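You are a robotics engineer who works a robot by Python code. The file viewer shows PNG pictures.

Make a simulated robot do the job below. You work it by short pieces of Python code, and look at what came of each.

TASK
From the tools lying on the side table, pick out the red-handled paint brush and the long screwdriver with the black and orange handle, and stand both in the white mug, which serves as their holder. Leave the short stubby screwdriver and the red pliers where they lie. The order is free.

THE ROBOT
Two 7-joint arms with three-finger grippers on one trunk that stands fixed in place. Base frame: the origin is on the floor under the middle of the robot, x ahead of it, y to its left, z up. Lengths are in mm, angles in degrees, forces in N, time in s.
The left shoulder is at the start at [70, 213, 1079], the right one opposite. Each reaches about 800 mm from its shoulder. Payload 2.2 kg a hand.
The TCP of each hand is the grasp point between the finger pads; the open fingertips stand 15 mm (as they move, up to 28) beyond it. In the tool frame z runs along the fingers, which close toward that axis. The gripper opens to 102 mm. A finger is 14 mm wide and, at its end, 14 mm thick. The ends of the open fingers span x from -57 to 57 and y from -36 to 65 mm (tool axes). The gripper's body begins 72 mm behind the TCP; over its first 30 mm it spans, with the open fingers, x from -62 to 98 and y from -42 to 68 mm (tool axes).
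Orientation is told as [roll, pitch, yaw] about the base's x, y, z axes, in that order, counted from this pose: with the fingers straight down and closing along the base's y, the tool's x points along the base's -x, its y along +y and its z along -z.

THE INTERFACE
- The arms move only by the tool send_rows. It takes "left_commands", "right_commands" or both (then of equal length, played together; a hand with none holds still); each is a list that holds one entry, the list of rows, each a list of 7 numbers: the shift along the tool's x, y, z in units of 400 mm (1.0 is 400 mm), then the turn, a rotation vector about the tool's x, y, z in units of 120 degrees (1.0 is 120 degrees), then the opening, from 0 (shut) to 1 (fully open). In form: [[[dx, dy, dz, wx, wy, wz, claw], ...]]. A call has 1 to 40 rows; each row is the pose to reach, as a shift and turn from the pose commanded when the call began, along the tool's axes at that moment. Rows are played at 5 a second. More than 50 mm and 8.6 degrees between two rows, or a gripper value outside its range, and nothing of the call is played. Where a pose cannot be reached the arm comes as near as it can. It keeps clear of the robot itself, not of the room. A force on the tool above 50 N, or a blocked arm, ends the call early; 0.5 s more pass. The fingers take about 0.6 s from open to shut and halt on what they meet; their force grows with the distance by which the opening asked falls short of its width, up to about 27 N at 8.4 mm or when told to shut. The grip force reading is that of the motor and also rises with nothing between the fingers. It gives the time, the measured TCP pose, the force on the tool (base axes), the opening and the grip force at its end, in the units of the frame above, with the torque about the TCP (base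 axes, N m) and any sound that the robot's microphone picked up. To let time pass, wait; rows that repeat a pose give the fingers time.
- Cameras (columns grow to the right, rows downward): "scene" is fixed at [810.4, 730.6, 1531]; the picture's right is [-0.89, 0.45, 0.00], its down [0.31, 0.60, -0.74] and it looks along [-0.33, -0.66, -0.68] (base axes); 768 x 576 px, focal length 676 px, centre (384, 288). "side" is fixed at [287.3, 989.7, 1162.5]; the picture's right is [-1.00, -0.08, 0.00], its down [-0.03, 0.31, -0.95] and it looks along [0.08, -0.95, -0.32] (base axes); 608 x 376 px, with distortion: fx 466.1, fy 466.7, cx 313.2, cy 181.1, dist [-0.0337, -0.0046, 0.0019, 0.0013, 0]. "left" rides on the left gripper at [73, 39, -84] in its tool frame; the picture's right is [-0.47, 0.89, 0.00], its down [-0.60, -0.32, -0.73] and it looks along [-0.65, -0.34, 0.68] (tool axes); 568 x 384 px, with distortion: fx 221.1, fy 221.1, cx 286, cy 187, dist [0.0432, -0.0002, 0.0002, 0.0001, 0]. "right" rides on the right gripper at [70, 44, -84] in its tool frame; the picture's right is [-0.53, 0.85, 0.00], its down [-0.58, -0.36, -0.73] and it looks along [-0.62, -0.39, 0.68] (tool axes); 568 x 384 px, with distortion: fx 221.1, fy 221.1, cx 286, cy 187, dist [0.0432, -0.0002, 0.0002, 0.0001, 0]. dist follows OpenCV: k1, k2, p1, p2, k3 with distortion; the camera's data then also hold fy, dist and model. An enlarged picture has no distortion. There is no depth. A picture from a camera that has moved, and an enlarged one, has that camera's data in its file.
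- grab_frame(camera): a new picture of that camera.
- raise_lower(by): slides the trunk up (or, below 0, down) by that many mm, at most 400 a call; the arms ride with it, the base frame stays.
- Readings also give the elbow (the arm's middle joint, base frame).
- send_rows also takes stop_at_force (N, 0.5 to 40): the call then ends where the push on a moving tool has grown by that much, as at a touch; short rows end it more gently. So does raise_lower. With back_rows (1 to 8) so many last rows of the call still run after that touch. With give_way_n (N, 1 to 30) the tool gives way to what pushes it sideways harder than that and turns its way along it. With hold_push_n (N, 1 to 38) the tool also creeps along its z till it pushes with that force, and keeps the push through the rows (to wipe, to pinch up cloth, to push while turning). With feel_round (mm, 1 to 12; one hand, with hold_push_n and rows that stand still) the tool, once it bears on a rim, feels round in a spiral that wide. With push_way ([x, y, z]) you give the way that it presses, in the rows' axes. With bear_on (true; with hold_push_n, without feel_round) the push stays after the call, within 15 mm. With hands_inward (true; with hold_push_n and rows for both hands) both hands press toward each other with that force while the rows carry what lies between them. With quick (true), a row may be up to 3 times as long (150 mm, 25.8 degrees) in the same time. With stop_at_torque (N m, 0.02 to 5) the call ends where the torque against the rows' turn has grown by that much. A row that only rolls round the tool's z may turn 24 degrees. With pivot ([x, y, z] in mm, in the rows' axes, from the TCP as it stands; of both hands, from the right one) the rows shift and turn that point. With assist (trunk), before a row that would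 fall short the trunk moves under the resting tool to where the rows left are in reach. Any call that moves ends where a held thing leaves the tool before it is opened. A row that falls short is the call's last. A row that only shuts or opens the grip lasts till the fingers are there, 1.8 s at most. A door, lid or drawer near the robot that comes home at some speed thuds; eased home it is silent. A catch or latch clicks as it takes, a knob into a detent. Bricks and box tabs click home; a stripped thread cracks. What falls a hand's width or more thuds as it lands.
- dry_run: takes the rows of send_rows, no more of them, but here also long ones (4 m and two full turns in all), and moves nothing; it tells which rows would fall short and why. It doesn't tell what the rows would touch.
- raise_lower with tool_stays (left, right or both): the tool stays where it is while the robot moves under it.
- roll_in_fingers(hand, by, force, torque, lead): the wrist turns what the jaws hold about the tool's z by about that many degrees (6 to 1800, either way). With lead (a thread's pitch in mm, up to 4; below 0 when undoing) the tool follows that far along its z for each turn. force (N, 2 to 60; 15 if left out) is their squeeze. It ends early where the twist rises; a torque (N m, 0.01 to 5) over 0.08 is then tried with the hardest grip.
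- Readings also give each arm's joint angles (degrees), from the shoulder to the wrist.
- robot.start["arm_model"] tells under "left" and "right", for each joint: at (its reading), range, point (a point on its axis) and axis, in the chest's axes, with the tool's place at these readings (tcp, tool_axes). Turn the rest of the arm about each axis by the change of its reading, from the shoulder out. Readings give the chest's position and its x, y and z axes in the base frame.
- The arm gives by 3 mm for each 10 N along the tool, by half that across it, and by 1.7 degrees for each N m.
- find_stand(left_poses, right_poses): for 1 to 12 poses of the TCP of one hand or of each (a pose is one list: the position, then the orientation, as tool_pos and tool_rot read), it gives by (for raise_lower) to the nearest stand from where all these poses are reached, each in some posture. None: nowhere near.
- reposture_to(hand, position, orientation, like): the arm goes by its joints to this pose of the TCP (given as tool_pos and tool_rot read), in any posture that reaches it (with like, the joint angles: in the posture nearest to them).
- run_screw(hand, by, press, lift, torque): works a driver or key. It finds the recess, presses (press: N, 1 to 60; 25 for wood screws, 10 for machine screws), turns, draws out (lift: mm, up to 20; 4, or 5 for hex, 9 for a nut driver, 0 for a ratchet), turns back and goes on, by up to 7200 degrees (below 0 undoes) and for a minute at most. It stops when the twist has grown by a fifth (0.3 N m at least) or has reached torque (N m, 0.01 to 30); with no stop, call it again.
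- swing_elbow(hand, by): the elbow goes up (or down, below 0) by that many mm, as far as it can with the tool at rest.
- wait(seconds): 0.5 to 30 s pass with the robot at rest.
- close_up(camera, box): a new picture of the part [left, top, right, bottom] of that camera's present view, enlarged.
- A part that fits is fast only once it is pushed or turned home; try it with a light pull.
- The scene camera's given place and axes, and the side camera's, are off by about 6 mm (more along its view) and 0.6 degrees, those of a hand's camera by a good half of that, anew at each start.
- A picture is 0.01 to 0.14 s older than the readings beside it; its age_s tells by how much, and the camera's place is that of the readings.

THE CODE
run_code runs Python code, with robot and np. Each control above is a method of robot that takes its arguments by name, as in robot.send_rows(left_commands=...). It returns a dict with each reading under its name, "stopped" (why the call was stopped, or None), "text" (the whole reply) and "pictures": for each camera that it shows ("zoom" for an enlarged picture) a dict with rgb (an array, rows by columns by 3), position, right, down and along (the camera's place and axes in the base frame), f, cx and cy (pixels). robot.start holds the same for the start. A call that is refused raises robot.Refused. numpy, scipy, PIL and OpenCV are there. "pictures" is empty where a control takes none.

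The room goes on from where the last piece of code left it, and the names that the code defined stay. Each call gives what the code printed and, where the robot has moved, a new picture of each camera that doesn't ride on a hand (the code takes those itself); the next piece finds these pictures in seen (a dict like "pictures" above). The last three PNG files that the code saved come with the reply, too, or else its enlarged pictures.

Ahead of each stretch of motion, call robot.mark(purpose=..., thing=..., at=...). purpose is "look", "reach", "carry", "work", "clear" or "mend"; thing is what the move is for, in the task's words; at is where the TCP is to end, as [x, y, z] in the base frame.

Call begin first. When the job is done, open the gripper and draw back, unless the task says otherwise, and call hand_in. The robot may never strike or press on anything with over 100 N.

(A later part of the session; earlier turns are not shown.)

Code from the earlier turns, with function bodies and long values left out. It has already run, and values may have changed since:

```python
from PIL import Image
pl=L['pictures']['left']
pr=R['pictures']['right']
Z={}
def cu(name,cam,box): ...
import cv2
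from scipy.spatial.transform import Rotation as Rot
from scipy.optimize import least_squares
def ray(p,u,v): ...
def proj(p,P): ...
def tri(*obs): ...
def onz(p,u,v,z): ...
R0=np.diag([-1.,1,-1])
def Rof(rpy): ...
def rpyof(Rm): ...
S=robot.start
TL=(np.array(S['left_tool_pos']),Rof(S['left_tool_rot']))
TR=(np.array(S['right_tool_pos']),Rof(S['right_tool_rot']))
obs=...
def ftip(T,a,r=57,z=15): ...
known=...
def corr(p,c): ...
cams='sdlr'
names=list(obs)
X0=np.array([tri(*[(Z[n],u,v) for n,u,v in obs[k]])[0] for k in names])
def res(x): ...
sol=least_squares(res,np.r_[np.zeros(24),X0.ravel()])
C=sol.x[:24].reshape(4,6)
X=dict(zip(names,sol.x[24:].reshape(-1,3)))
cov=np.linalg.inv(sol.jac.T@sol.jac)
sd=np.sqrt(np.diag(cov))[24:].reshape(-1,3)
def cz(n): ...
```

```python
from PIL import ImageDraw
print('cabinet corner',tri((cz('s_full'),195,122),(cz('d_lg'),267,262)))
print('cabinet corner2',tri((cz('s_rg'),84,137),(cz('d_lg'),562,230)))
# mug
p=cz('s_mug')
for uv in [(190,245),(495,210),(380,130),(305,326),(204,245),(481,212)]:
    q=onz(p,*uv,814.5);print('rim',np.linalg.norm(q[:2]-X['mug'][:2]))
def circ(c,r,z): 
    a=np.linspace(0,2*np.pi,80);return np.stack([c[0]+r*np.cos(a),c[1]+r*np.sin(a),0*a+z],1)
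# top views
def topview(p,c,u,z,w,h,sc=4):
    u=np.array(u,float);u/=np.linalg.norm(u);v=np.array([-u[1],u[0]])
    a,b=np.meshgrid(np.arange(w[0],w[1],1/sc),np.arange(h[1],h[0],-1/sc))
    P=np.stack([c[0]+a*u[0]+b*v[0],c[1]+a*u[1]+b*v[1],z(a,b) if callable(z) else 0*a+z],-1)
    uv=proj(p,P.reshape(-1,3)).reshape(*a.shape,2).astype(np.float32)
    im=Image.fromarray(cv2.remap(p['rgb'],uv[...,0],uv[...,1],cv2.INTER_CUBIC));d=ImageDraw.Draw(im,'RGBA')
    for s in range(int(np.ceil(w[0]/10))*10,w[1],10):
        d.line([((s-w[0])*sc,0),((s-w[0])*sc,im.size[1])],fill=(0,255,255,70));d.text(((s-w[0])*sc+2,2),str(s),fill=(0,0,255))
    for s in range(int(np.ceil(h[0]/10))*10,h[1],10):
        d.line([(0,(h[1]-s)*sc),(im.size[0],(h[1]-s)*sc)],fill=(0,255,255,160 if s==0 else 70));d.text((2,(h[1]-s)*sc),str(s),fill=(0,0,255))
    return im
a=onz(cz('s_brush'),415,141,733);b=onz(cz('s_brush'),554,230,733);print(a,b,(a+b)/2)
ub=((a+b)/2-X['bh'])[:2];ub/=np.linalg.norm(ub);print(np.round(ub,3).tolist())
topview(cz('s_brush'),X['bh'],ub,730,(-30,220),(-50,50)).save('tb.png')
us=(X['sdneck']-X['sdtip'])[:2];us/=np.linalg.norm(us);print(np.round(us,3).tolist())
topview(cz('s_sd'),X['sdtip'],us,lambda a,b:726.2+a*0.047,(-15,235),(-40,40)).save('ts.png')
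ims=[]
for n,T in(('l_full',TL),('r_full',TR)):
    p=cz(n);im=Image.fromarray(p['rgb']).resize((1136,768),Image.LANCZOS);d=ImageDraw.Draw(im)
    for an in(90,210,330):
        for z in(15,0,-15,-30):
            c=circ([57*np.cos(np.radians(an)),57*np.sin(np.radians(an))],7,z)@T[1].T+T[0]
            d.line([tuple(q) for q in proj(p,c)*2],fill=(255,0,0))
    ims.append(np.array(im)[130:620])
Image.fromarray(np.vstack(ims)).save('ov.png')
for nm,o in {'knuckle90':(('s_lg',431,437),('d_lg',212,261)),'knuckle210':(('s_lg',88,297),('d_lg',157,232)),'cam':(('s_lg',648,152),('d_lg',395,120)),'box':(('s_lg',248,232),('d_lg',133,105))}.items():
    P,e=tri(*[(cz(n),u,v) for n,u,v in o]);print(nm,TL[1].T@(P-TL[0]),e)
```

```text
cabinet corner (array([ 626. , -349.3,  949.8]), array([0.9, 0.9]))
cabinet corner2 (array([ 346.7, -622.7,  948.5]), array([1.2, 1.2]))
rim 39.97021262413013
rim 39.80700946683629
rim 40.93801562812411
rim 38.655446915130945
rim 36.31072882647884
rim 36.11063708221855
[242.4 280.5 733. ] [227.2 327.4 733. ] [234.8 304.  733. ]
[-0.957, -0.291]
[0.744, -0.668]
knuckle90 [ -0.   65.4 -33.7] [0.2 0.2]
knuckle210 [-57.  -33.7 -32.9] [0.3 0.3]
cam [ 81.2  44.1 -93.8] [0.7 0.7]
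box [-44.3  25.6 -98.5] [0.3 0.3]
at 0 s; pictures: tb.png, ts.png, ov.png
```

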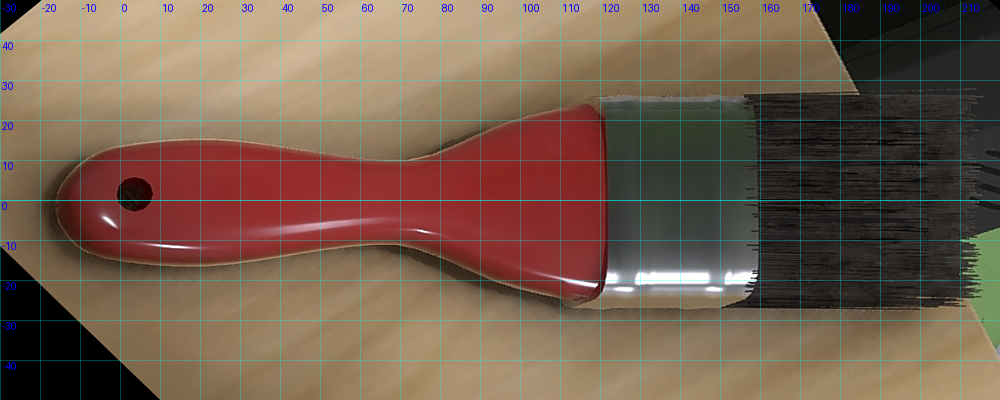

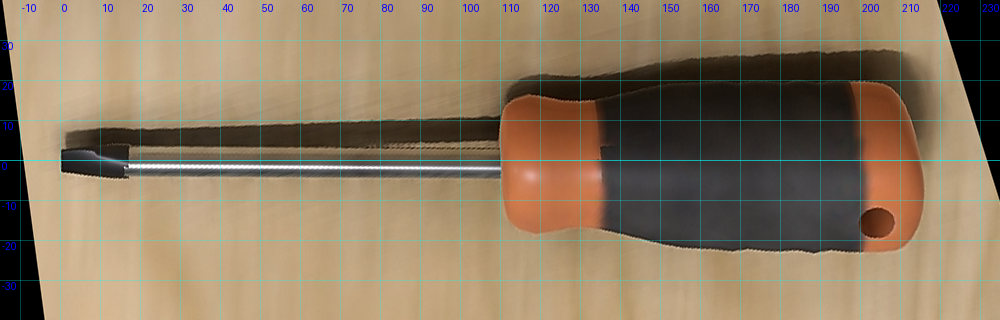

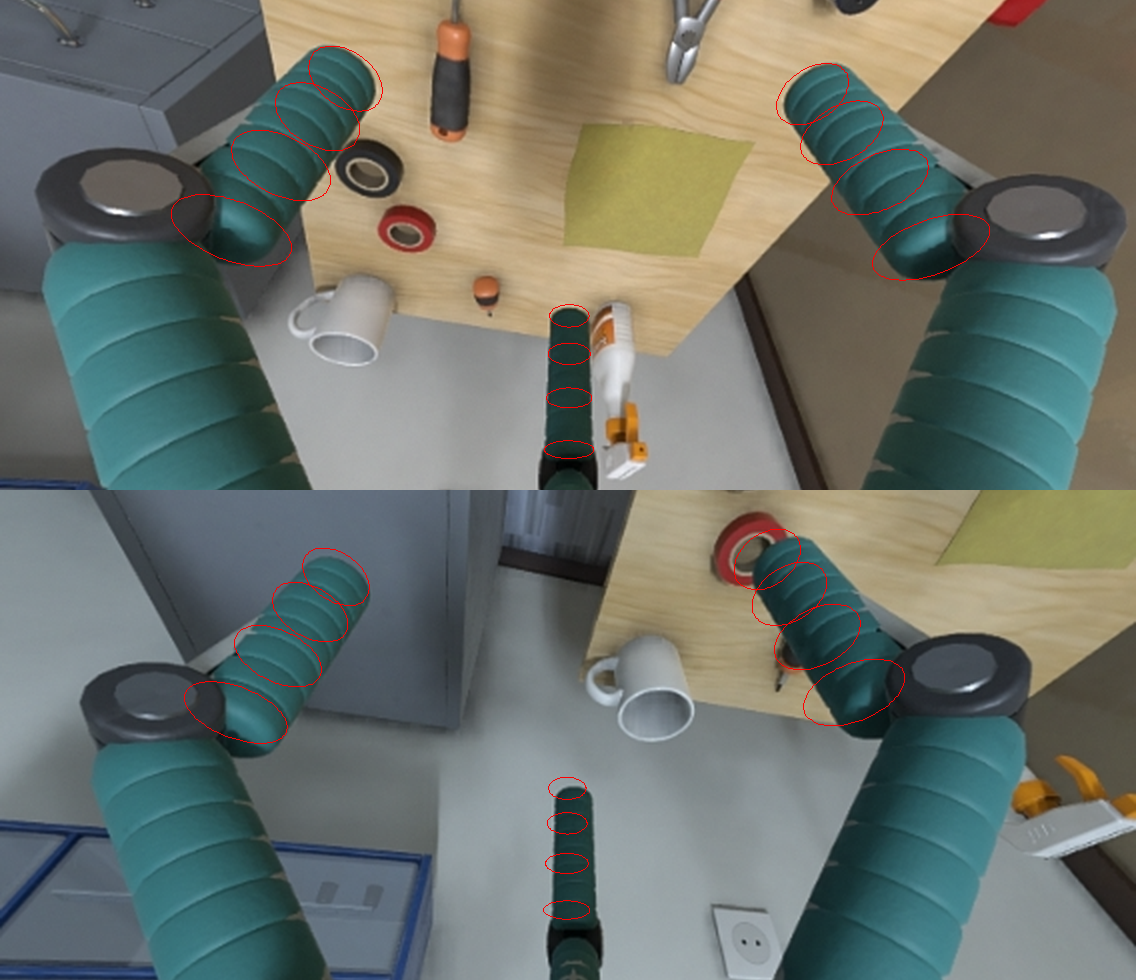

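```python
from scipy.spatial.transform import Slerp
from scipy.interpolate import PchipInterpolator, CubicSpline
state=dict(S)
def cur(h='left'): return np.array(state[h+'_tool_pos'],float),Rof(state[h+'_tool_rot'])
def rows(poses,h='left',base=None):
    p0,Rb=base or cur(h);out=[]
    for p,Rm,g in poses:
        out.append([float(v) for v in np.r_[Rb.T@(p-p0)/400,np.degrees(Rot.from_matrix(Rb.T@Rm).as_rotvec())/120,g]])
    return [out]
def az(a): return np.array([np.cos(np.radians(a)),np.sin(np.radians(a)),0.])
UP=np.array([0,0,1.])
def objR(lam,th,h):
    a=az(lam)*np.sin(np.radians(th))+UP*np.cos(np.radians(th))
    z=az(h)-UP*(az(h)@a)/a[2];z/=np.linalg.norm(z)
    return np.stack([a,np.cross(z,a),z],1)
M=np.array([707.1,-137.4,0]);ZF=727.;ZR=815.4
# object frames: x along the tool from its lower end, z away from the hand
ub3=np.r_[ub,0];Ob=(np.r_[X['bh'][:2],728.7]-16*ub3,np.stack([ub3,np.cross(-UP,ub3),-UP],1))
Gb=(Ob[0]+156*ub3-9.0*Ob[1][:,1],Rof([0,0,19.]));Gb[0][2]=747.5
def rel(O,G): return O[1].T@(G[0]-O[0]),O[1].T@G[1]
def hand(O,r): return O[0]+O[1]@r[0],O[1]@r[1]
rb=rel(Ob,Gb)
us3=np.r_[us,0.05];us3/=np.linalg.norm(us3);ys=np.cross(-UP,us3);ys/=np.linalg.norm(ys)
Os=(X['sdtip'].copy(),np.stack([us3,ys,np.cross(us3,ys)],1))
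Gs=(Os[0]+171*us3+7.3*ys,Rof([0,0,78.]));Gs[0][2]=751.5
rs=rel(Os,Gs)
Pb1=hand((M+UP*(ZR+30),objR(-95,8,-35)),rb);Pb2=hand((M-24*az(-95)+UP*(ZF+2),objR(-95,28,-38)),rb)
Ps1=hand((M+UP*(ZR+30),objR(65,10,-20)),rs);Ps2=hand((M-26*az(65)+15*az(155)+UP*(ZF+1),objR(65,30,-15)),rs)
print(Gb[0],Gs[0],Pb1[0],Pb2[0],Ps1[0],Ps2[0])
seq=[(Gb[0]+UP*60,Gb[1],1),(*Gb,1),(Gb[0]+UP*80,Gb[1],1),(np.array([450,200,950.]),Rof([0,0,90]),1),(*Pb1,1),(*Pb2,1),(Pb2[0]-70*Pb2[1][:,2],Pb2[1],1),(Gs[0]+UP*60,Gs[1],1),(*Gs,1),(Gs[0]+UP*80,Gs[1],1),(*Ps1,1),(*Ps2,1),(Ps2[0]-70*Ps2[1][:,2],Ps2[1],1)]
RP=np.array([350,-255,1063.])
r=robot.dry_run(left_commands=rows(seq),right_commands=rows([(RP,TR[1],.98)]*len(seq),'right'))
print(r['text'])
r=robot.dry_run(left_commands=rows(seq))
print('without moving right:',r['text'])
```

```text
[251.  299.5 747.5] [518.1 155.  751.5] [ 695.  -141.  1002.3] [ 694.4 -169.4  875.4] [ 701.6 -111.4 1016.1] [701.5 -78.7 882.1]
left hand would fall short: row 1, 2, 3, 4, 5, 7, 11, 12, 13 (row 1: joint 4 at its end (1 is at the shoulder); short by 49.0 mm and 3.0 degrees; another posture of the arm reaches the last pose; with assist the robot looks for a place from which the rows are in reach)
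without moving right: left hand would fall short: row 1, 2, 3, 4, 5, 7, 11, 12, 13 (row 1: joint 4 at its end (1 is at the shoulder); short by 49.0 mm and 3.0 degrees; another posture of the arm reaches the last pose; with assist the robot looks for a place from which the rows are in reach)
at 0 s; pictures: scene, side
```

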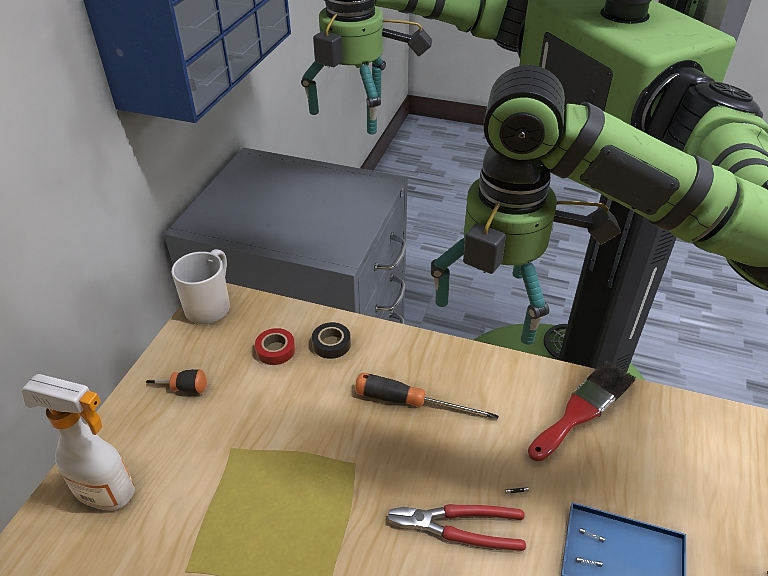

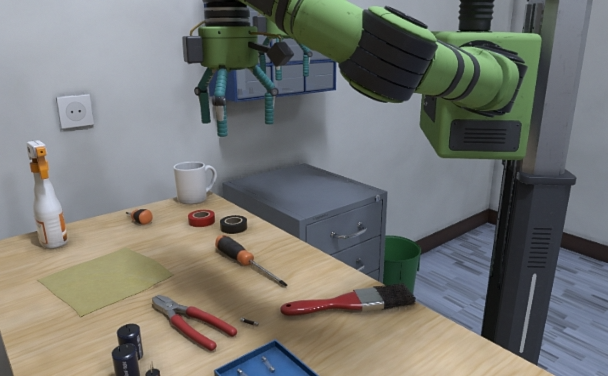

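```python
AM=S['arm_model']
def rod(a,t):
    K=np.array([[0,-a[2],a[1]],[a[2],0,-a[0]],[-a[1],a[0],0]]);return np.eye(3)+np.sin(t)*K+(1-np.cos(t))*K@K
def fk(q,h='left',ch=None):
    m=AM[h];ch=np.array(state['chest position']) if ch is None else ch
    Rm=np.eye(3);t=ch.copy();pts=[];axs=[]
    for i in range(7):
        a=np.array(m['axis'][i]);a=a/np.linalg.norm(a);p=np.array(m['point'][i])
        pts.append(Rm@p+t);axs.append(Rm@a)
        Ri=rod(a,np.radians(q[i]-m['at'][i]));t=t+Rm@(p-Ri@p);Rm=Rm@Ri
    return Rm@np.array(m['tcp'])+t,Rm@np.array(m['tool_axes']).T,np.array(pts),np.array(axs)
q0=np.array(AM['left']['at']);lim=np.array(AM['left']['range'])
for j4 in(2,15,30,45,60,120,130,140,144):
    q=q0.copy();q[3]=j4;f=fk(q);print(j4,np.linalg.norm(f[2][5]-f[2][1]))
def ik(p,Rm,q,ch=None,h='left',w=1.):
    mid=lim.mean(1);hw=(lim[:,1]-lim[:,0])/2
    def f(x):
        P,Q,_,_=fk(x,h,ch)
        return np.r_[P-p,300*Rot.from_matrix(Q@Rm.T).as_rotvec(),.02*(x-q),w*((x-mid)/hw)**5]
    s=least_squares(f,np.clip(q,lim[:,0]+.01,lim[:,1]-.01),bounds=(lim[:,0],lim[:,1]),max_nfev=40)
    return s.x,np.linalg.norm(s.fun[:6])
def follow(seq,q,T,ch,n=6):
    for k,(p,Rm,g) in enumerate(seq):
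        sl=Slerp([0,1],Rot.from_matrix([T[1],Rm]));em=0
        for t in np.linspace(0,1,n+1)[1:]:
            q,e=ik(T[0]*(1-t)+p*t,sl(t).as_matrix(),q,ch);em=max(em,e)
        f=fk(q,'left',ch);print(k+1,q,round(e,1),round(em,1),'elb',f[2][3],'wr',f[2][5],round(np.linalg.norm(f[2][5]-f[2][1])))
        T=(p,Rm)
    return q
ch0=np.array(S['chest position'])
for dz in(110,):
    follow(seq,q0,(TL[0]+UP*dz,TL[1]),ch0+UP*dz)
P=lambda s:[float(v) for v in np.r_[s[0],rpyof(s[1])]]
print(robot.find_stand(left_poses=[P(s) for s in seq[:12]])['text'])
```

```text
2 580.9083583954575
15 582.5373660949931
30 575.1289648137556
45 557.8962762060326
60 531.1357366440375
120 340.3333611373901
130 297.915238528887
140 253.28305042387504
144 234.89257461035962
1 [  66.2   82.9 -110.   138.1 -127.1   64.9  -96.8] 0.0 0.0 elb [ 123.9  510.1 1154.6] wr [ 251.   299.5 1021. ] 262
2 [  48.8   76.4 -101.3  128.6 -134.7   59.3  -94.9] 0.0 0.0 elb [ 139.4  500.6 1120.5] wr [251.  299.5 961. ] 304
3 [  51.5   85.4  -90.7  140.8 -123.9   68.9  -99.1] 0.0 0.0 elb [ 110.5  512.4 1156.2] wr [ 251.   299.5 1041. ] 250
4 [ 81.2  49.7 -83.8 109.6 -95.5  91.4 -30.4] 0.0 0.0 elb [ 284.2  425.5 1159.4] wr [ 449.9  200.  1163.5] 382
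5 [  43.3  -12.7  -32.1   57.5 -164.    14.4   -7.3] 0.0 0.0 elb [286.6 133.1 994.5] wr [ 520.6  -18.9 1017.2] 536
6 [  60.7  -20.4  -85.5   11.7 -129.1   -7.7   -3.7] 5.2 5.2 elb [ 308.4   82.2 1058.1] wr [528.6 -41.3 937.4] 583
7 [  30.6  -11.1  -29.6   65.  -158.4   23.8  -37. ] 0.0 0.1 elb [239.9 142.2 949.6] wr [479.8  -1.8 954.2] 520
8 [  55.8   28.7  -67.    80.  -119.9   89.3  -56.6] 0.0 0.0 elb [ 304.9  335.5 1042.7] wr [ 518.1  155.  1025. ] 482
9 [  58.7   27.   -81.6   71.2 -114.6   75.4  -56.7] 0.0 0.0 elb [ 312.   325.9 1046.7] wr [518.1 155.  965. ] 505
10 [  69.9   32.1  -86.5   82.2 -105.9   80.6  -51.1] 0.0 0.0 elb [ 324.3  349.9 1098.2] wr [ 518.1  155.  1045. ] 475
11 [ 101.4  -18.6 -147.    61.3 -164.    47.8   90.6] 36.0 36.0 elb [ 349.4  103.2 1221.3] wr [ 496.1  -66.3 1053.7] 528
12 [  78.9  -19.7 -147.    38.7 -164.    42.   101.5] 53.0 53.0 elb [ 338.    97.5 1112. ] wr [503.4 -59.6 949.9] 566
13 [  92.4  -15.6 -147.    74.1 -164.    64.3  110.7] 56.4 56.4 elb [ 356.4  118.  1177.3] wr [427.4 -46.2 962. ] 498
by: None
at 0 s; pictures: scene, side
```

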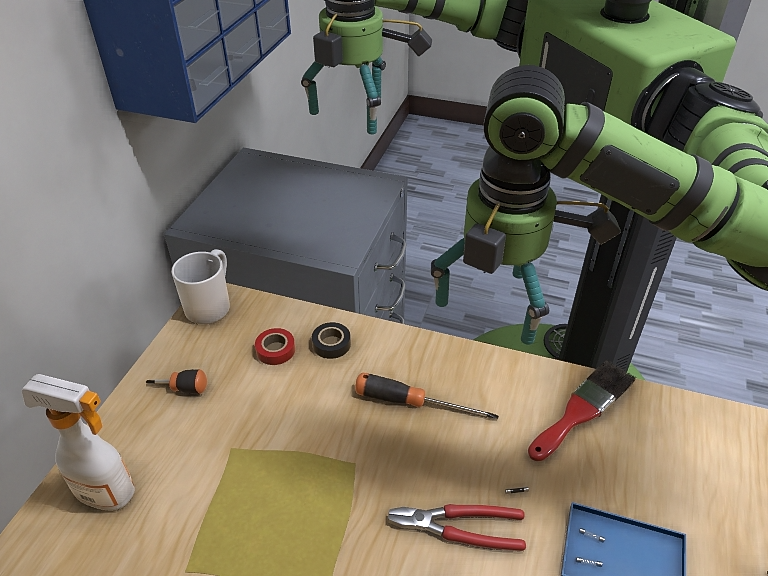

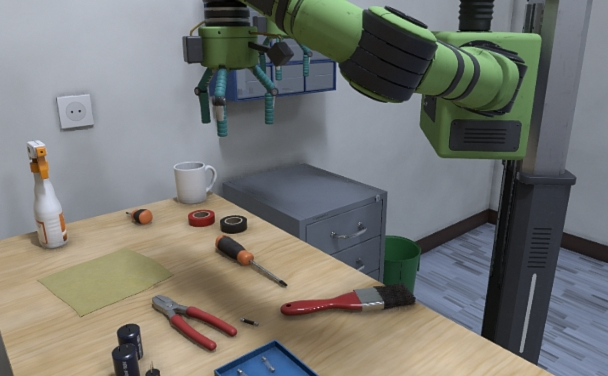

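```python
print('grasp',robot.find_stand(left_poses=[P(Gb)])['text'],robot.find_stand(left_poses=[P((Gb[0]+UP*40,Gb[1]))])['text'])
print(robot.dry_run(left_commands=rows([(*Gb,1)]))['text'])
for h in(-65,-55,-45,-35):
  for dl in(-90,-65,65,90):
    lam=h+dl
    T=hand((M-24*az(lam)+UP*(ZF+2),objR(lam,28,h)),rb)
    o=[]
    for dz in(-60,60):
        q,e=ik(*T,np.array([70,-5,-70,50,-30,25,-40.]),ch0+UP*dz);o.append((q.round(0),round(e,1)))
    print(h,dl,o,robot.find_stand(left_poses=[P(T)])['text'])
```

```text
grasp by: 100.0 by: 100.0
every row is in reach
-65 -90 [(array([  59.,    3.,  -55.,   52.,  -49.,   28., -110.]), np.float64(0.0)), (array([  59.,  -11.,  -56.,   12.,  -23.,   47., -148.]), np.float64(7.2))] by: -200.0
-65 -65 [(array([ 73.,   2., -73.,  45., -51.,  27., -88.]), np.float64(0.0)), (array([  64.,  -13.,  -57.,   12.,  -41.,   39., -125.]), np.float64(6.9))] by: -100.0
-65 65 [(array([ 78.,  -9., -72.,  11., -33.,  42., -61.]), np.float64(36.1)), (array([ 67.,  -9., -63.,  11., -35.,  38., -74.]), np.float64(64.0))] by: None
-65 90 [(array([ 72.,  -7., -59.,  11., -26.,  46., -74.]), np.float64(34.8)), (array([ 63.,  -7., -63.,  11., -17.,  44., -87.]), np.float64(69.9))] by: None
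-55 -90 [(array([ 58.,   6., -62.,  62., -63.,   9., -91.]), np.float64(0.0)), (array([  48.,   -9.,  -41.,   33.,  -41.,   28., -143.]), np.float64(0.1))] by: -200.0
-55 -65 [(array([ 80.,   4., -94.,  55., -57.,   5., -63.]), np.float64(0.0)), (array([  58.,   -8.,  -61.,   31.,  -49.,   19., -112.]), np.float64(0.1))] by: -100.0
-55 65 [(array([ 78., -10., -74.,  11., -30.,  33., -59.]), np.float64(8.4)), (array([ 66., -10., -66.,  11., -28.,  30., -76.]), np.float64(38.5))] by: None
-55 90 [(array([ 71.,  -8., -58.,  12., -22.,  38., -79.]), np.float64(4.2)), (array([ 62.,  -8., -68.,  11.,  -3.,  38., -96.]), np.float64(42.2))] by: None
-45 -90 [(array([ 73.,   7., -93.,  67., -47., -20., -81.]), np.float64(0.0)), (array([  64.,   -3., -104.,   42.,  -88.,  -27.,  -37.]), np.float64(0.0))] by: -200.0
-45 -65 [(array([  92.,   -1., -117.,   60.,  -21.,  -15.,  -72.]), np.float64(0.0)), (array([ 61.,  -6., -78.,  40., -68.,  -1., -75.]), np.float64(0.0))] by: -100.0
-45 65 [(array([ 79.,   2., -91.,  40., -35.,   7., -35.]), np.float64(0.0)), (array([ 64., -12., -64.,  11., -23.,  21., -81.]), np.float64(15.4))] by: None
-45 90 [(array([ 61.,   3., -56.,  46., -40.,  11., -63.]), np.float64(0.0)), (array([  59.,  -10.,  -55.,   11.,   -4.,   31., -106.]), np.float64(17.5))] by: -200.0
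-35 -90 [(array([ 75.,   3., -98.,  67., -31., -34., -92.]), np.float64(0.0)), (array([ 58.,  -6., -91.,  42., -71., -28., -66.]), np.float64(0.0))] by: -100.0
-35 -65 [(array([  93.,   -4., -117.,   61.,   -0.,  -27.,  -88.]), np.float64(0.0)), (array([  68.,   -9., -102.,   40.,  -32.,  -19.,  -84.]), np.float64(0.0))] by: -100.0
-35 65 [(array([  85.,    4., -105.,   53.,   -4.,  -14.,  -50.]), np.float64(0.0)), (array([ 58., -10., -53.,  24., -43.,   5., -72.]), np.float64(0.1))] by: -100.0
-35 90 [(array([ 62.,   8., -70.,  59., -40., -12., -51.]), np.float64(0.0)), (array([  50.,  -13.,  -27.,   22.,  -22.,   21., -116.]), np.float64(0.1))] by: -200.0
at 0 s; pictures: scene, side
```

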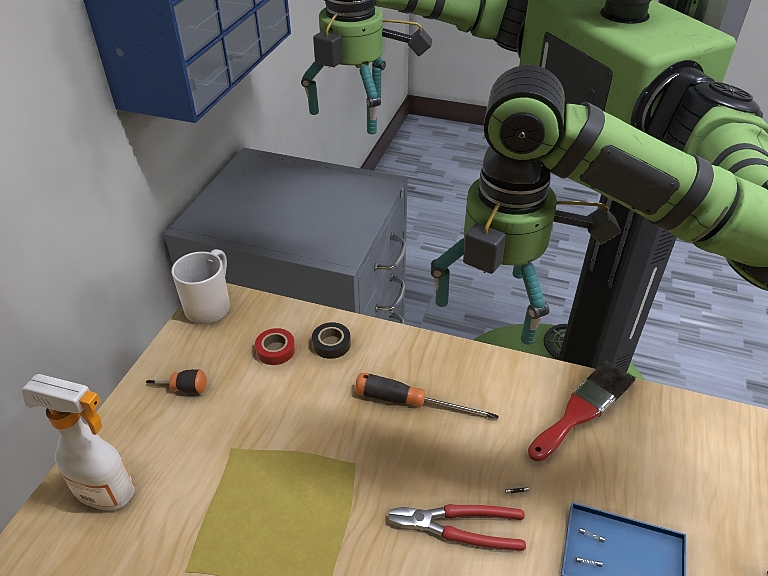

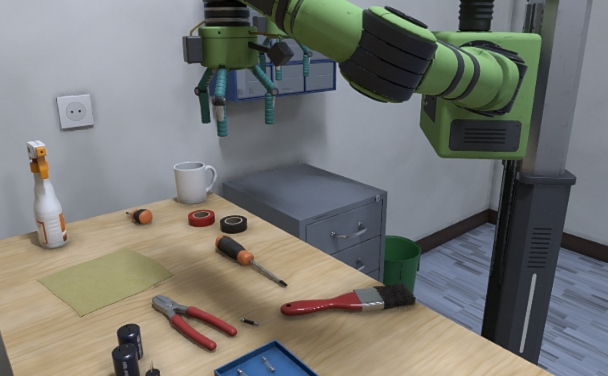

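```python
pre=(Gb[0]-60*ub3+UP*60,Gb[1],1)
for d in(0,4,8,15,25):
    print(d,robot.dry_run(left_commands=rows([pre,(Gb[0]+d*ub3,Gb[1],1)]))['text'])
for hb,hs in((-48,-40),(-45,-36),(-52,-44)):
    Pb1=hand((M+UP*(ZR+25),objR(hb-70,12,hb)),rb);Pb2=hand((M-24*az(hb-70)+UP*(ZF+2),objR(hb-70,28,hb)),rb)
    Ps1=hand((M+UP*(ZR+25),objR(hs+70,10,hs)),rs);Ps2=hand((M-26*az(hs+70)+15*az(hs+160)+UP*(ZF+1),objR(hs+70,31,hs)),rs)
    seq=[pre,(*Gb,1),pre,(np.array([450,220,930.]),Rof([0,0,80]),1),(*Pb1,1),(*Pb2,1),(Pb2[0]-70*Pb2[1][:,2],Pb2[1],1),(Gs[0]+UP*60,Gs[1],1),(*Gs,1),(Gs[0]+UP*80,Gs[1],1),(*Ps1,1),(*Ps2,1),(Ps2[0]-70*Ps2[1][:,2],Ps2[1],1)]
    r=robot.dry_run(left_commands=rows(seq),right_commands=rows([(RP,TR[1],.98)]*len(seq),'right'))
    print(hb,hs,r['text'])
    if hb==-48: follow(seq,q0,TL,ch0)
print(r.keys())
```

```text
0 every row is in reach
4 left hand would fall short: row 2 (row 2: joint 4 at its end (1 is at the shoulder); short by 12.0 mm and 0.0 degrees; the last pose is in reach with the trunk moved by 50.0 mm; with assist the robot looks for a place from which the rows are in reach)
8 left hand would fall short: row 2 (row 2: joint 4 at its end (1 is at the shoulder); short by 23.0 mm and 0.0 degrees; the last pose is in reach with the trunk moved by 50.0 mm; with assist the robot looks for a place from which the rows are in reach)
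15 left hand would fall short: row 2 (row 2: joint 4 at its end (1 is at the shoulder); short by 36.0 mm and 0.0 degrees; the last pose is in reach with the trunk moved by 50.0 mm; with assist the robot looks for a place from which the rows are in reach)
25 left hand would fall short: row 2 (row 2: joint 4 at its end (1 is at the shoulder); short by 51.0 mm and 0.0 degrees; the last pose is in reach with the trunk moved by 50.0 mm; with assist the robot looks for a place from which the rows are in reach)
-48 -40 every row is in reach
1 [  91.    86.4 -105.1  137.  -100.4   80.4 -109.5] 0.0 0.0 elb [ 115.9  513.4 1072.7] wr [ 308.4  317.  1021. ] 267
2 [  69.4   88.1 -102.6  144.  -118.1   71.8 -100.4] 1.5 1.5 elb [ 102.8  514.6 1060.1] wr [252.6 300.2 960.3] 235
3 [  75.1   86.6  -88.8  137.  -100.7   81.4 -109.7] 0.0 0.0 elb [ 114.7  513.4 1068. ] wr [ 308.4  317.  1021. ] 267
4 [102.2  52.3 -93.3 108.5 -80.9  93.6 -43.7] 0.0 0.0 elb [ 272.2  435.1 1121.4] wr [ 450.   220.  1143.5] 386
5 [  66.1    4.2  -61.1   65.1 -134.5   16.4    1.5] 0.0 0.0 elb [351.6 211.3 969.5] wr [ 543.5   11.9 1011.6] 520
6 [  59.8   -0.3  -67.4   53.6 -128.8    8.7  -22.4] 0.0 0.0 elb [335.5 185.9 937.5] wr [537.5  -6.2 912.2] 544
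7 [  42.9    7.1  -46.8   80.4 -140.1   26.2  -28.4] 0.0 0.0 elb [289.  230.8 871.5] wr [491.4  45.  924.7] 480
8 [  74.1   33.9  -76.6   88.5 -103.3   93.9  -49.4] 0.0 0.0 elb [ 326.9  359.1 1012.9] wr [ 518.1  155.  1025. ] 456
9 [  76.5   33.3  -91.3   84.9 -100.6   80.5  -49.3] 0.0 0.0 elb [ 329.7  355.5 1016.4] wr [518.1 155.  965. ] 467
10 [ 88.7  34.9 -94.6  89.1 -91.   84.7 -47.7] 0.0 0.0 elb [ 332.9  363.2 1071.3] wr [ 518.1  155.  1045. ] 454
11 [  70.6    5.3  -63.2   63.3 -147.8   20.7  -22.4] 0.0 0.0 elb [359.1 216.2 991.1] wr [ 554.1   20.4 1035.1] 524
12 [  66.1    2.7  -68.4   44.8 -105.4   10.9  -46.8] 0.0 0.0 elb [350.1 201.8 966.3] wr [582.3  49.  934.2] 558
13 [  52.2   14.4  -51.3   75.3 -136.9   26.4  -27.1] 0.0 0.0 elb [315.6 267.5 911.3] wr [531.5  93.9 951.2] 494
-45 -36 every row is in reach
-52 -44 every row is in reach
dict_keys(['stopped', 'text', 'every row is in reach', 'pictures'])
at 0 s; pictures: scene, side
```

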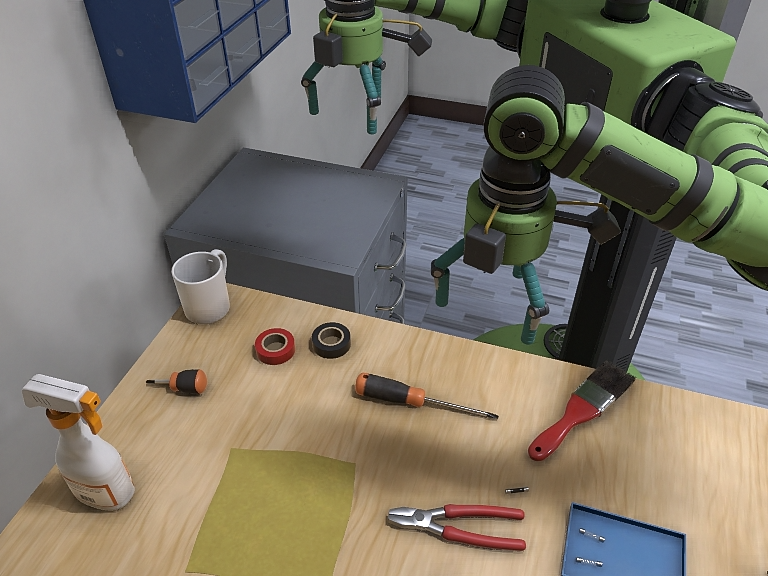

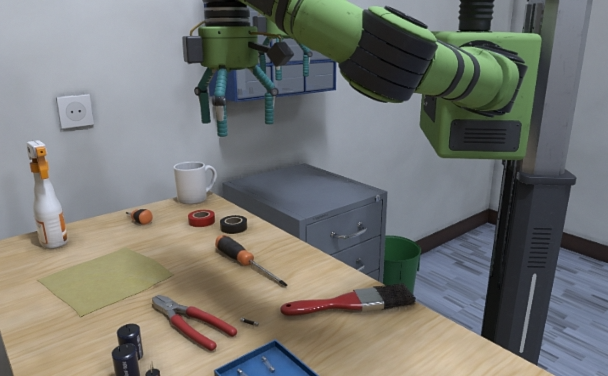

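```python
from scipy.spatial.transform import RotationSpline
grip={'left':.98,'right':.98}
def path(wps,h='left',v=40,w=7.5,ramp=3,n=None,start=None):
    p0,Rb=start or cur(h);W=[(p0,Rb,grip[h])]+list(wps)
    d=[max(np.linalg.norm(b[0]-a[0])/v,np.degrees(Rot.from_matrix(a[1].T@b[1]).magnitude())/w,.05) for a,b in zip(W,W[1:])]
    t=np.r_[0,np.cumsum(d)]
    ps=PchipInterpolator(t,np.array([x[0] for x in W]));gs=PchipInterpolator(t,[x[2] for x in W])
    Q=Rot.from_matrix([x[1] for x in W]).as_quat()
    for i in range(1,len(Q)):
        if Q[i]@Q[i-1]<0:Q[i]*=-1
    qs=PchipInterpolator(t,Q)
    tt=np.linspace(0,t[-1],600);pp=ps(tt);rr=Rot.from_quat(qs(tt))
    c=np.r_[0,np.cumsum(np.maximum(np.linalg.norm(np.diff(pp,axis=0),axis=1)/v,np.degrees((rr[:-1].inv()*rr[1:]).magnitude())/w)+1e-9)]
    N=n or int(np.ceil(c[-1]+ramp))
    k=np.arange(N)+.5;sp=np.minimum(1,np.minimum(k,N-k)/ramp);s=np.cumsum(sp)/sp.sum()*c[-1]
    ts=np.interp(s,c,tt)
    return [(ps(x),Rot.from_quat(qs(x)).as_matrix(),float(np.clip(gs(x),0,1))) for x in ts]
def upd(r):
    state.update({k:v for k,v in r.items() if k!='pictures'});print(r['text']);return r
def go(pl_,pr_=None,**kw):
    a={'left_commands':rows(pl_)}
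    if pr_:a['right_commands']=rows(pr_,'right')
    r=robot.send_rows(**a,**kw);grip['left']=pl_[-1][2];return upd(r)
RP=np.array([375,-225,1063.])
hb,hs=-47,-39
Pb1=hand((M+UP*(ZR+25),objR(hb-70,12,hb)),rb);Pb2=hand((M-24*az(hb-70)+UP*(ZF+2),objR(hb-70,28,hb)),rb)
Ps1=hand((M+UP*(ZR+25),objR(hs+70,10,hs)),rs);Ps2=hand((M-26*az(hs+70)+15*az(hs+160)+UP*(ZF+1),objR(hs+70,31,hs)),rs)
seq=[pre,(*Gb,1),pre,(np.array([450,220,930.]),Rof([0,0,80]),1),(*Pb1,1),(*Pb2,1),(Pb2[0]-70*Pb2[1][:,2],Pb2[1],1),(Gs[0]+UP*60,Gs[1],1),(*Gs,1),(Gs[0]+UP*80,Gs[1],1),(*Ps1,1),(*Ps2,1),(Ps2[0]-70*Ps2[1][:,2],Ps2[1],1)]
r=robot.dry_run(left_commands=rows([(p-UP*30,Rm,g) for p,Rm,g in seq]),right_commands=rows([(RP,TR[1],.98)]*len(seq),'right'));print(r['text'])
if 'every row' in r['text']:
    robot.mark(purpose='reach',thing='red-handled paint brush',at=[float(v) for v in Gb[0]])
    upd(robot.raise_lower(by=30))
    pre=(Gb[0]-36*ub3+UP*42,Gb[1],.98)
    pa=path([(Gb[0]-90*ub3+UP*120,Rof([0,0,14]),.98),pre])
    pb=path([(RP+UP*30,TR[1],.98)],'right',n=len(pa))
    r=robot.dry_run(left_commands=rows(pa),right_commands=rows(pb,'right'));print(len(pa),r['text'])
    if 'every row' in r['text']:
        go(pa,pb)
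        Z['l_1']=robot.grab_frame(camera='left')['pictures']['left']
        Image.fromarray(Z['l_1']['rgb']).resize((1136,768),Image.LANCZOS).save('l1.png')
        topview(cz('l_1'),X['bh'],ub,733,(-30,220),(-50,50)).save('tb.png')
```

```text
every row is in reach
time_s: 1.1
left_tool_pos: [465.3, 314.4, 1061.4]
left_tool_rot: [0.0, 0.0, 0.1]
left_wrist_force: [1.2, -0.1, 1.2]
left_ft_torque: [0.0, 0.02, 0.0]
left_grip_width: 99.9
left_grip_force: 0.0
left_joint angles: [104.9, 57.1, -78.8, 93.1, -79.9, 113.0, -141.1]
left_elbow: [251.2, 449.9, 1160.7]
right_tool_pos: [447.1, -80.9, 1094.3]
right_tool_rot: [0.0, 0.0, 0.0]
right_wrist_force: [0.0, -0.3, -0.1]
right_ft_torque: [0.0, 0.0, -0.01]
right_grip_width: 99.6
right_grip_force: 0.1
right_joint angles: [103.9, 24.2, -70.3, 91.2, -75.5, 114.5, -107.7]
right_elbow: [344.0, -310.1, 1185.6]
trunk travel left (down, up): [-646.0, 294.0]
chest position: [1.2, 0.3, 1106.9]
chest axes: [[1.0, 0.0, -0.0003], [0.0, 1.0, -0.0001], [0.0003, 0.0001, 1.0]]
12 every row is in reach
time_s: 4.1
left_tool_pos: [283.7, 308.8, 790.6]
left_tool_rot: [0.2, 0.0, 19.0]
left_wrist_force: [-0.7, -0.3, -0.4]
left_ft_torque: [-0.03, 0.01, -0.01]
left_grip_width: 99.9
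left_grip_force: 0.0
left_joint angles: [74.9, 86.4, -101.3, 139.2, -111.3, 73.9, -105.0]
left_elbow: [111.7, 514.4, 1092.5]
right_tool_pos: [375.4, -226.3, 1092.3]
right_tool_rot: [0.0, 0.0, 0.0]
right_wrist_force: [-0.4, -0.5, 0.8]
right_ft_torque: [-0.02, 0.02, -0.03]
right_grip_width: 99.6
right_grip_force: 0.0
right_joint angles: [118.7, 55.9, -84.8, 114.1, -62.2, 108.9, -116.3]
right_elbow: [239.6, -445.6, 1206.3]
left joints allow a turn about the tool's z of: [60.0, -270.0]
right joints allow a turn about the tool's z of: [310.0, -60.0]
trunk travel left (down, up): [-646.0, 294.0]
chest position: [0.8, 0.4, 1108.3]
chest axes: [[1.0, 0.0, 0.0], [0.0, 1.0, 0.0], [0.0, 0.0, 1.0]]
at 4 s; pictures: scene, side, l1.png, tb.png
```

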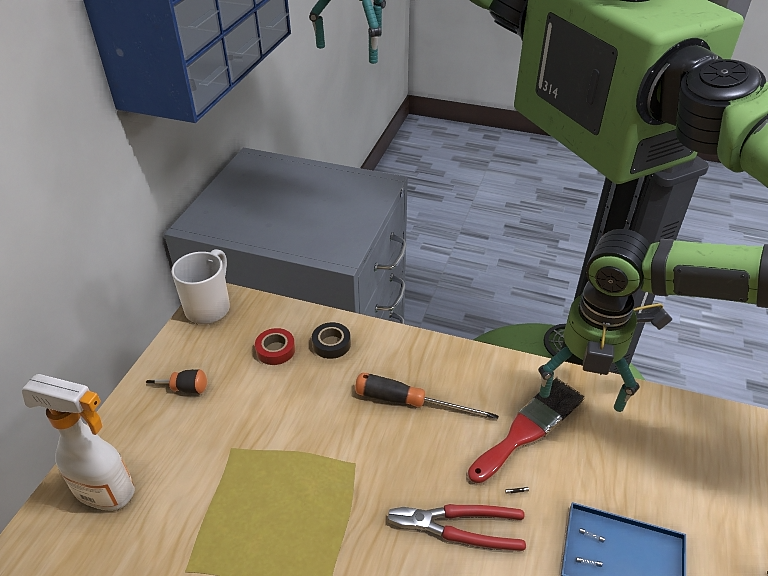

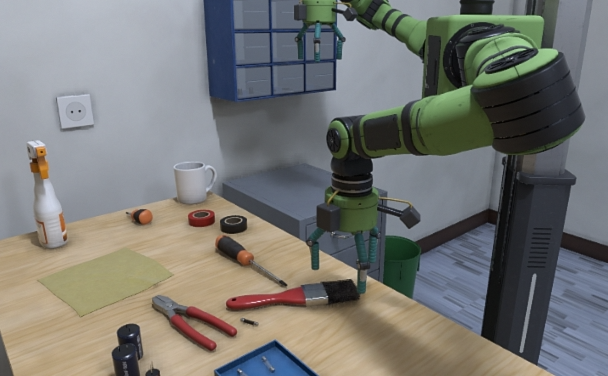

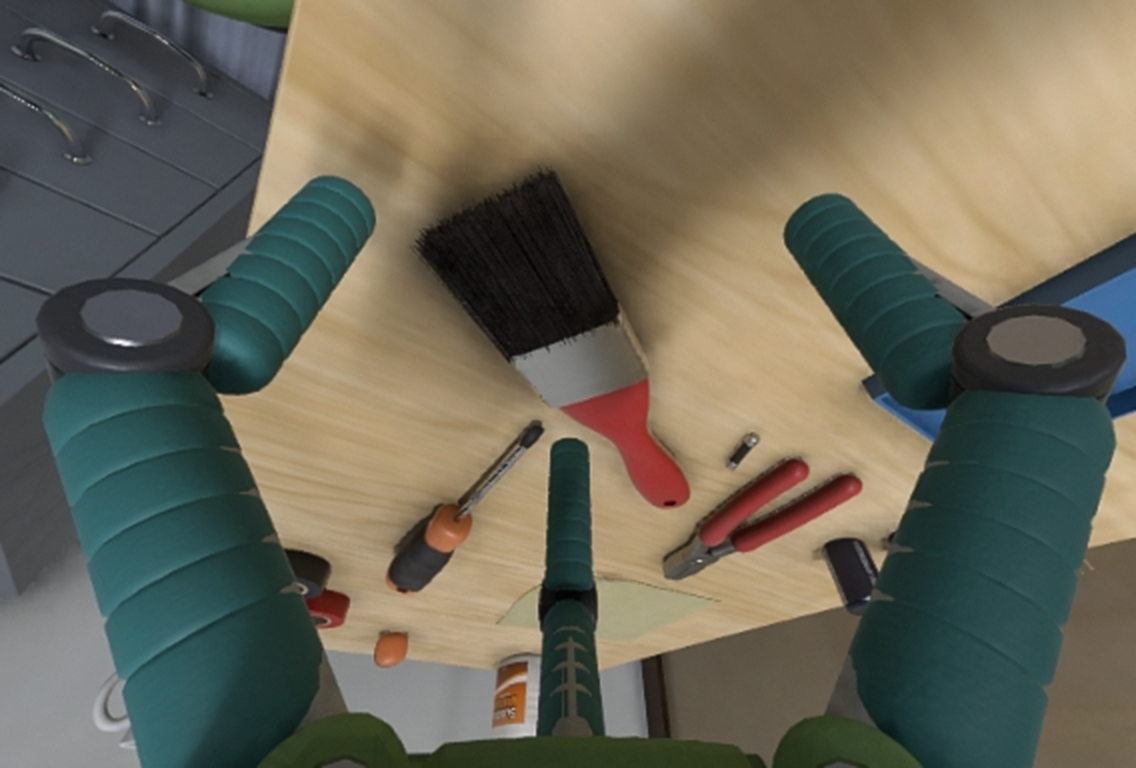

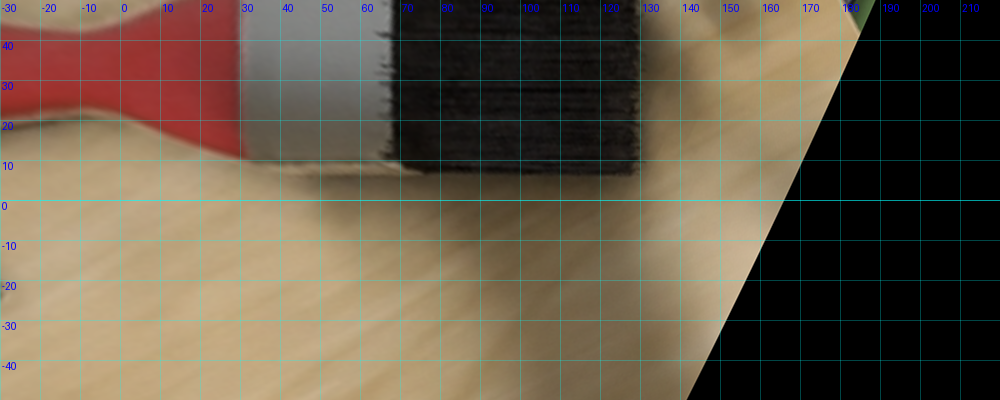

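```python
cu('s_b2','scene',[445,370,605,490]);cu('d_b2','side',[215,250,370,345])
Z['s_2']=robot.grab_frame(camera='scene')['pictures']['scene']
d=np.abs(Z['s_2']['rgb'].astype(int)-Z['s_full']['rgb'].astype(int)).clip(0,85).astype(np.uint8)*3
Image.fromarray(d).save('diff.png')
```

```text
s_b2 (576, 768, 3) {'position': array([ 810.4,  730.6, 1531. ]), 'right': array([-0.9,  0.5,  0. ]), 'down': array([ 0.3,  0.6, -0.7]), 'along': array([-0.3, -0.7, -0.7]), 'f': 3246.8, 'cx': -292.8, 'cy': -393.6, 'age_s': 0.039}
d_b2 (378, 608, 3) {'position': array([ 287.3,  989.7, 1162.5]), 'right': array([-1. , -0.1,  0. ]), 'down': array([-0. ,  0.3, -0.9]), 'along': array([ 0.1, -0.9, -0.3]), 'f': 1819.7, 'cx': 385.7, 'cy': -266.6, 'age_s': 0.033}
at 4 s; pictures: s_b2.png, d_b2.png, diff.png
```

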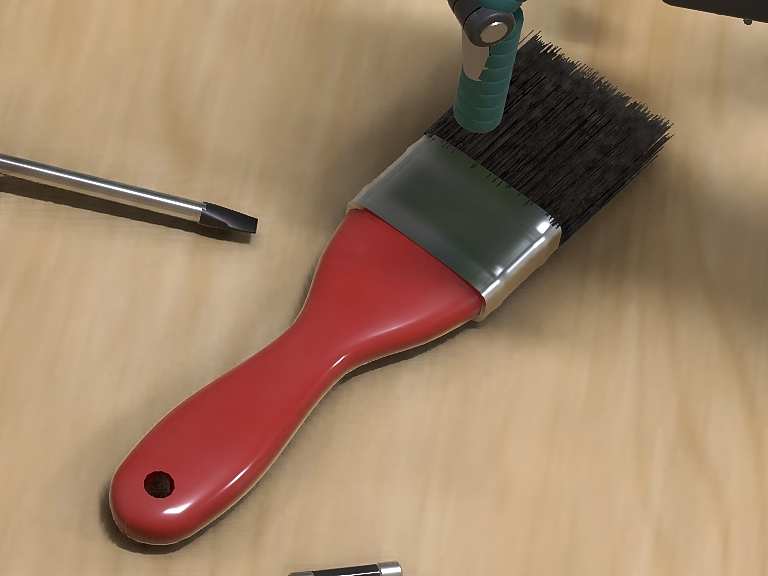

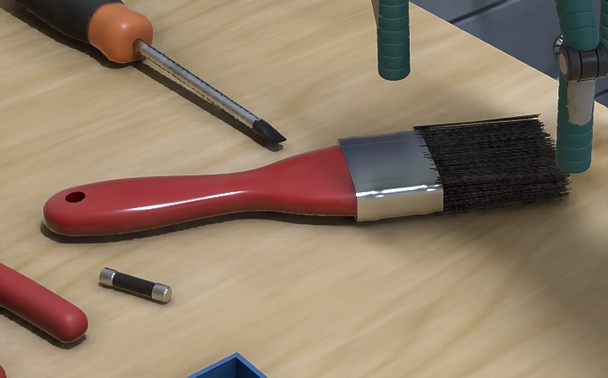

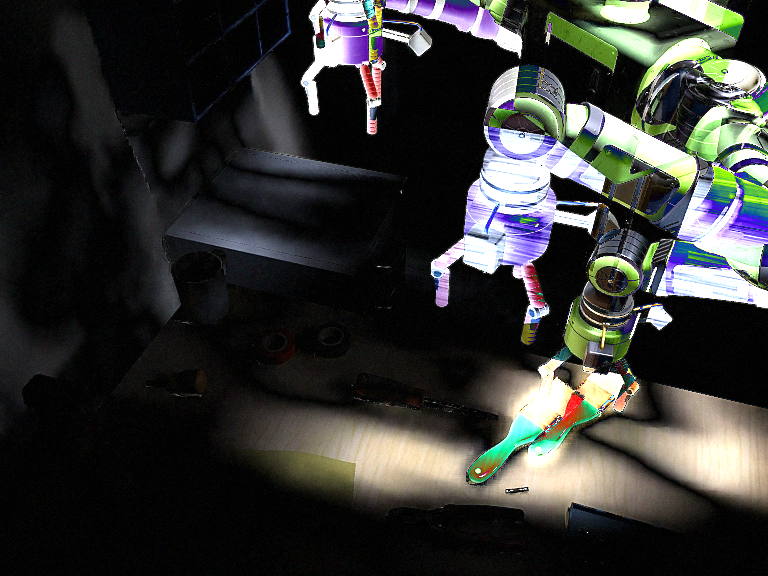

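```python
T1=cur()
obs['bh2']=[('s_b2',159.5,484),('d_b2',76,196.5),('l_1',669/2,502/2)]
obs['sdtip']+=[('l_1',538/2,424/2)]
obs['fuse']+=[('l_1',742/2,452/2)]
obs['fc']=[('s_b2',482,321),('d_b2',357,221)]
known+=[(ftip(T1,210),'s_b2',478,117),(ftip(T1,210),'d_b2',394,73),(ftip(T1,90),'d_b2',574,164)]
names=list(obs);X0=np.array([tri(*[(cz(n),u,v) for n,u,v in obs[k]])[0] for k in names])
sol=least_squares(res,np.r_[C.ravel(),X0.ravel()])
C=sol.x[:24].reshape(4,6);X=dict(zip(names,sol.x[24:].reshape(-1,3)))
print(np.round(C,2).tolist(),sol.cost*2,sol.fun[-16:])
for k in names:print(k,X[k])
a=onz(cz('s_b2'),424,134,733);b=onz(cz('s_b2'),562,229,733)
ub=((a+b)/2-X['bh2'])[:2];ub/=np.linalg.norm(ub);print(np.round(ub,3).tolist())
i1=topview(cz('s_b2'),X['bh2'],ub,729,(-30,220),(-65,65));i2=topview(cz('l_1'),X['bh2'],ub,731,(-30,220),(-65,65))
Image.fromarray(np.vstack([np.array(i1),np.array(i2)])).save('tb.png')
```

```text
[[-1.45, 1.08, 6.4, -0.1, 0.04, -0.05], [1.61, 0.01, -0.02, -0.19, -0.07, -0.16], [-2.17, 0.86, 11.82, 0.78, 0.06, 0.16], [0.52, 1.95, 4.87, -0.03, 0.0, 0.04]] 50.75530425569601 [-1.8  0.   0.3  0.7 -0.9  1.1  0.9  0.5 -0.4 -0.1  0.7 -1.   1.3  0.  -0.3 -0.6]
bh [380.2 347.8 733.7]
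sdtip [393.4 272.2 723.6]
sdhole [542.  137.4 750.2]
sdneck [476.1 199.8 729.6]
mug [ 706.8 -139.4  813.1]
so1 [1024.5 -162.   947.3]
so2 [1011.2 -175.5  947.4]
tr [635.5   0.7 738. ]
tb [550.9  28.7 738. ]
p1 [755.4 147.  719.8]
p2 [610.3 246.7 719.6]
piv [573.5 361.8 732.8]
fuse [437.7 382.2 722.7]
bh2 [471.7 339.2 733.1]
fc [353.5 331.1 723.2]
[-0.959, -0.282]
at 4 s; pictures: tb.png
```

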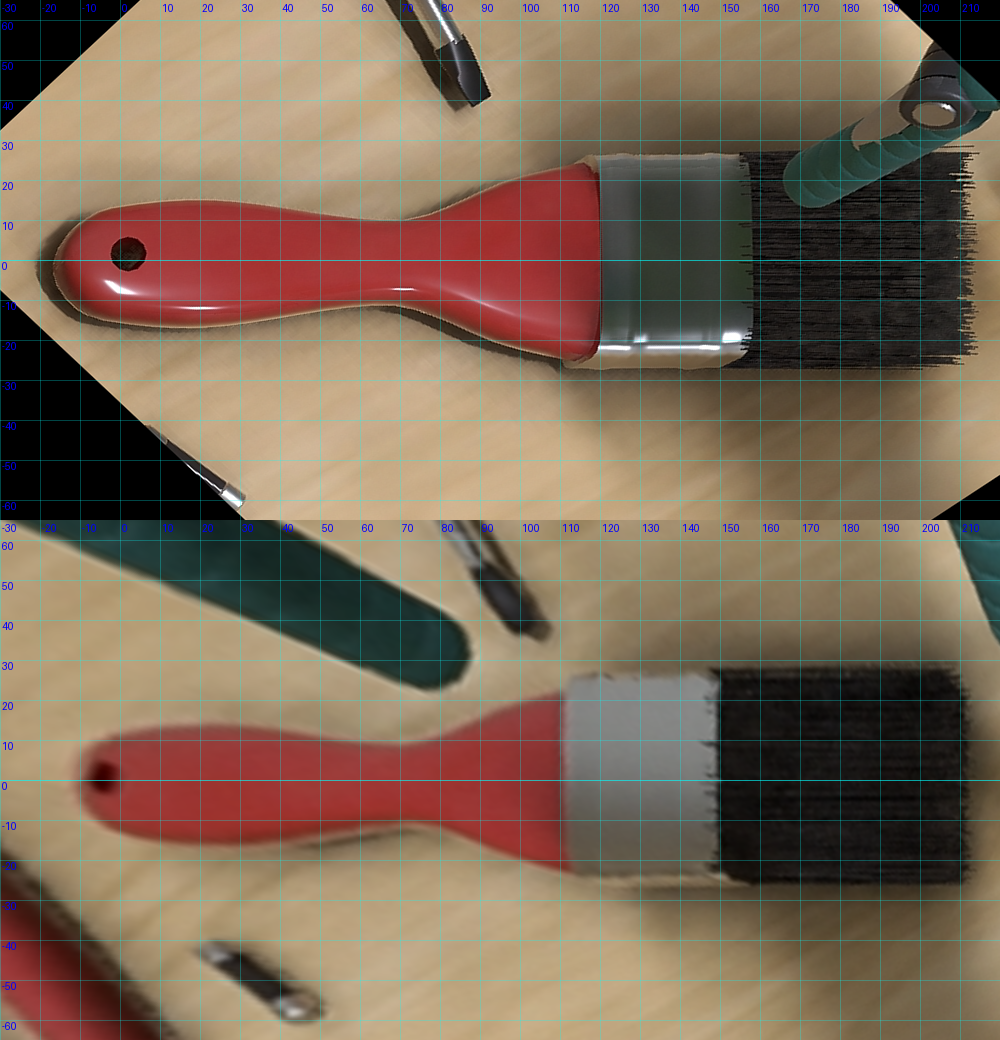

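```python
ZT=719.6;M=np.r_[X['mug'][:2],0];ZR=813.5;ZF=ZT+6
ub3=np.r_[ub,0];Ob=(np.r_[X['bh2'][:2],ZT+7.7]-15*ub3,np.stack([ub3,np.cross(-UP,ub3),-UP],1))
Gb=(Ob[0]+159*ub3-10.7*Ob[1][:,1],Rof([0,0,18.]));Gb[0][2]=745.8
rb=rel(Ob,Gb);print(Gb[0])
robot.mark(purpose='reach',thing='red-handled paint brush',at=[float(v) for v in Gb[0]])
pa=path([(Gb[0]+8*ub3+UP*34,Gb[1],.82),(Gb[0]+UP*18,Gb[1],.81)],v=25,ramp=2)
go(pa)
Z['l_2']=robot.grab_frame(camera='left')['pictures']['left']
Image.fromarray(Z['l_2']['rgb']).resize((1136,768),Image.LANCZOS).save('l1.png')
def drawf(im,c,u,w,h,T,r,sc=4):
    d=ImageDraw.Draw(im);v=np.array([-u[1],u[0]])
    for an in(90,210,330):
        q=(ftip(T,an,r,21)-c)[:2];a=(q@u-w[0])*sc;b=(h[1]-q@v)*sc
        d.ellipse([a-7*sc,b-7*sc,a+7*sc,b+7*sc],outline=(255,0,255),width=2)
    return im
drawf(topview(cz('l_2'),X['bh2'],ub,727,(50,220),(-65,65)),X['bh2'],ub,(50,220),(-65,65),cur(),state['left_grip_width']/2+7).save('tb.png')
cu('d_b3','side',[255,255,375,330])
```

```text
[336.6 288.3 745.8]
time_s: 5.7
left_tool_pos: [337.6, 288.8, 763.2]
left_tool_rot: [0.1, 0.1, 18.1]
left_wrist_force: [0.2, -0.6, 0.0]
left_ft_torque: [0.04, 0.03, 0.01]
left_grip_width: 79.8
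left_grip_force: 0.0
left_joint angles: [72.9, 73.8, -100.3, 127.7, -110.8, 72.3, -104.4]
left_elbow: [176.8, 496.7, 1073.6]
right_tool_pos: [375.5, -226.4, 1092.3]
right_tool_rot: [0.0, 0.0, 0.0]
right_wrist_force: [0.1, 0.2, -0.4]
right_ft_torque: [0.04, -0.04, -0.07]
right_grip_width: 99.6
right_grip_force: 0.1
right_joint angles: [118.7, 55.8, -84.8, 114.1, -62.3, 108.9, -116.3]
right_elbow: [239.6, -445.6, 1206.3]
left joints allow a turn about the tool's z of: [70.0, -280.0]
trunk travel left (down, up): [-646.0, 294.0]
chest position: [0.8, 0.4, 1108.3]
chest axes: [[1.0, 0.0, 0.0], [0.0, 1.0, 0.0], [0.0, 0.0, 1.0]]
d_b3 (378, 608, 3) {'position': array([ 287.3,  989.7, 1162.5]), 'right': array([-1. , -0.1,  0. ]), 'down': array([-0. ,  0.3, -0.9]), 'along': array([ 0.1, -0.9, -0.3]), 'f': 2338.1, 'cx': 295.2, 'cy': -370.4, 'age_s': 0.043}
at 6 s; pictures: scene, side, l1.png, tb.png, d_b3.png
```

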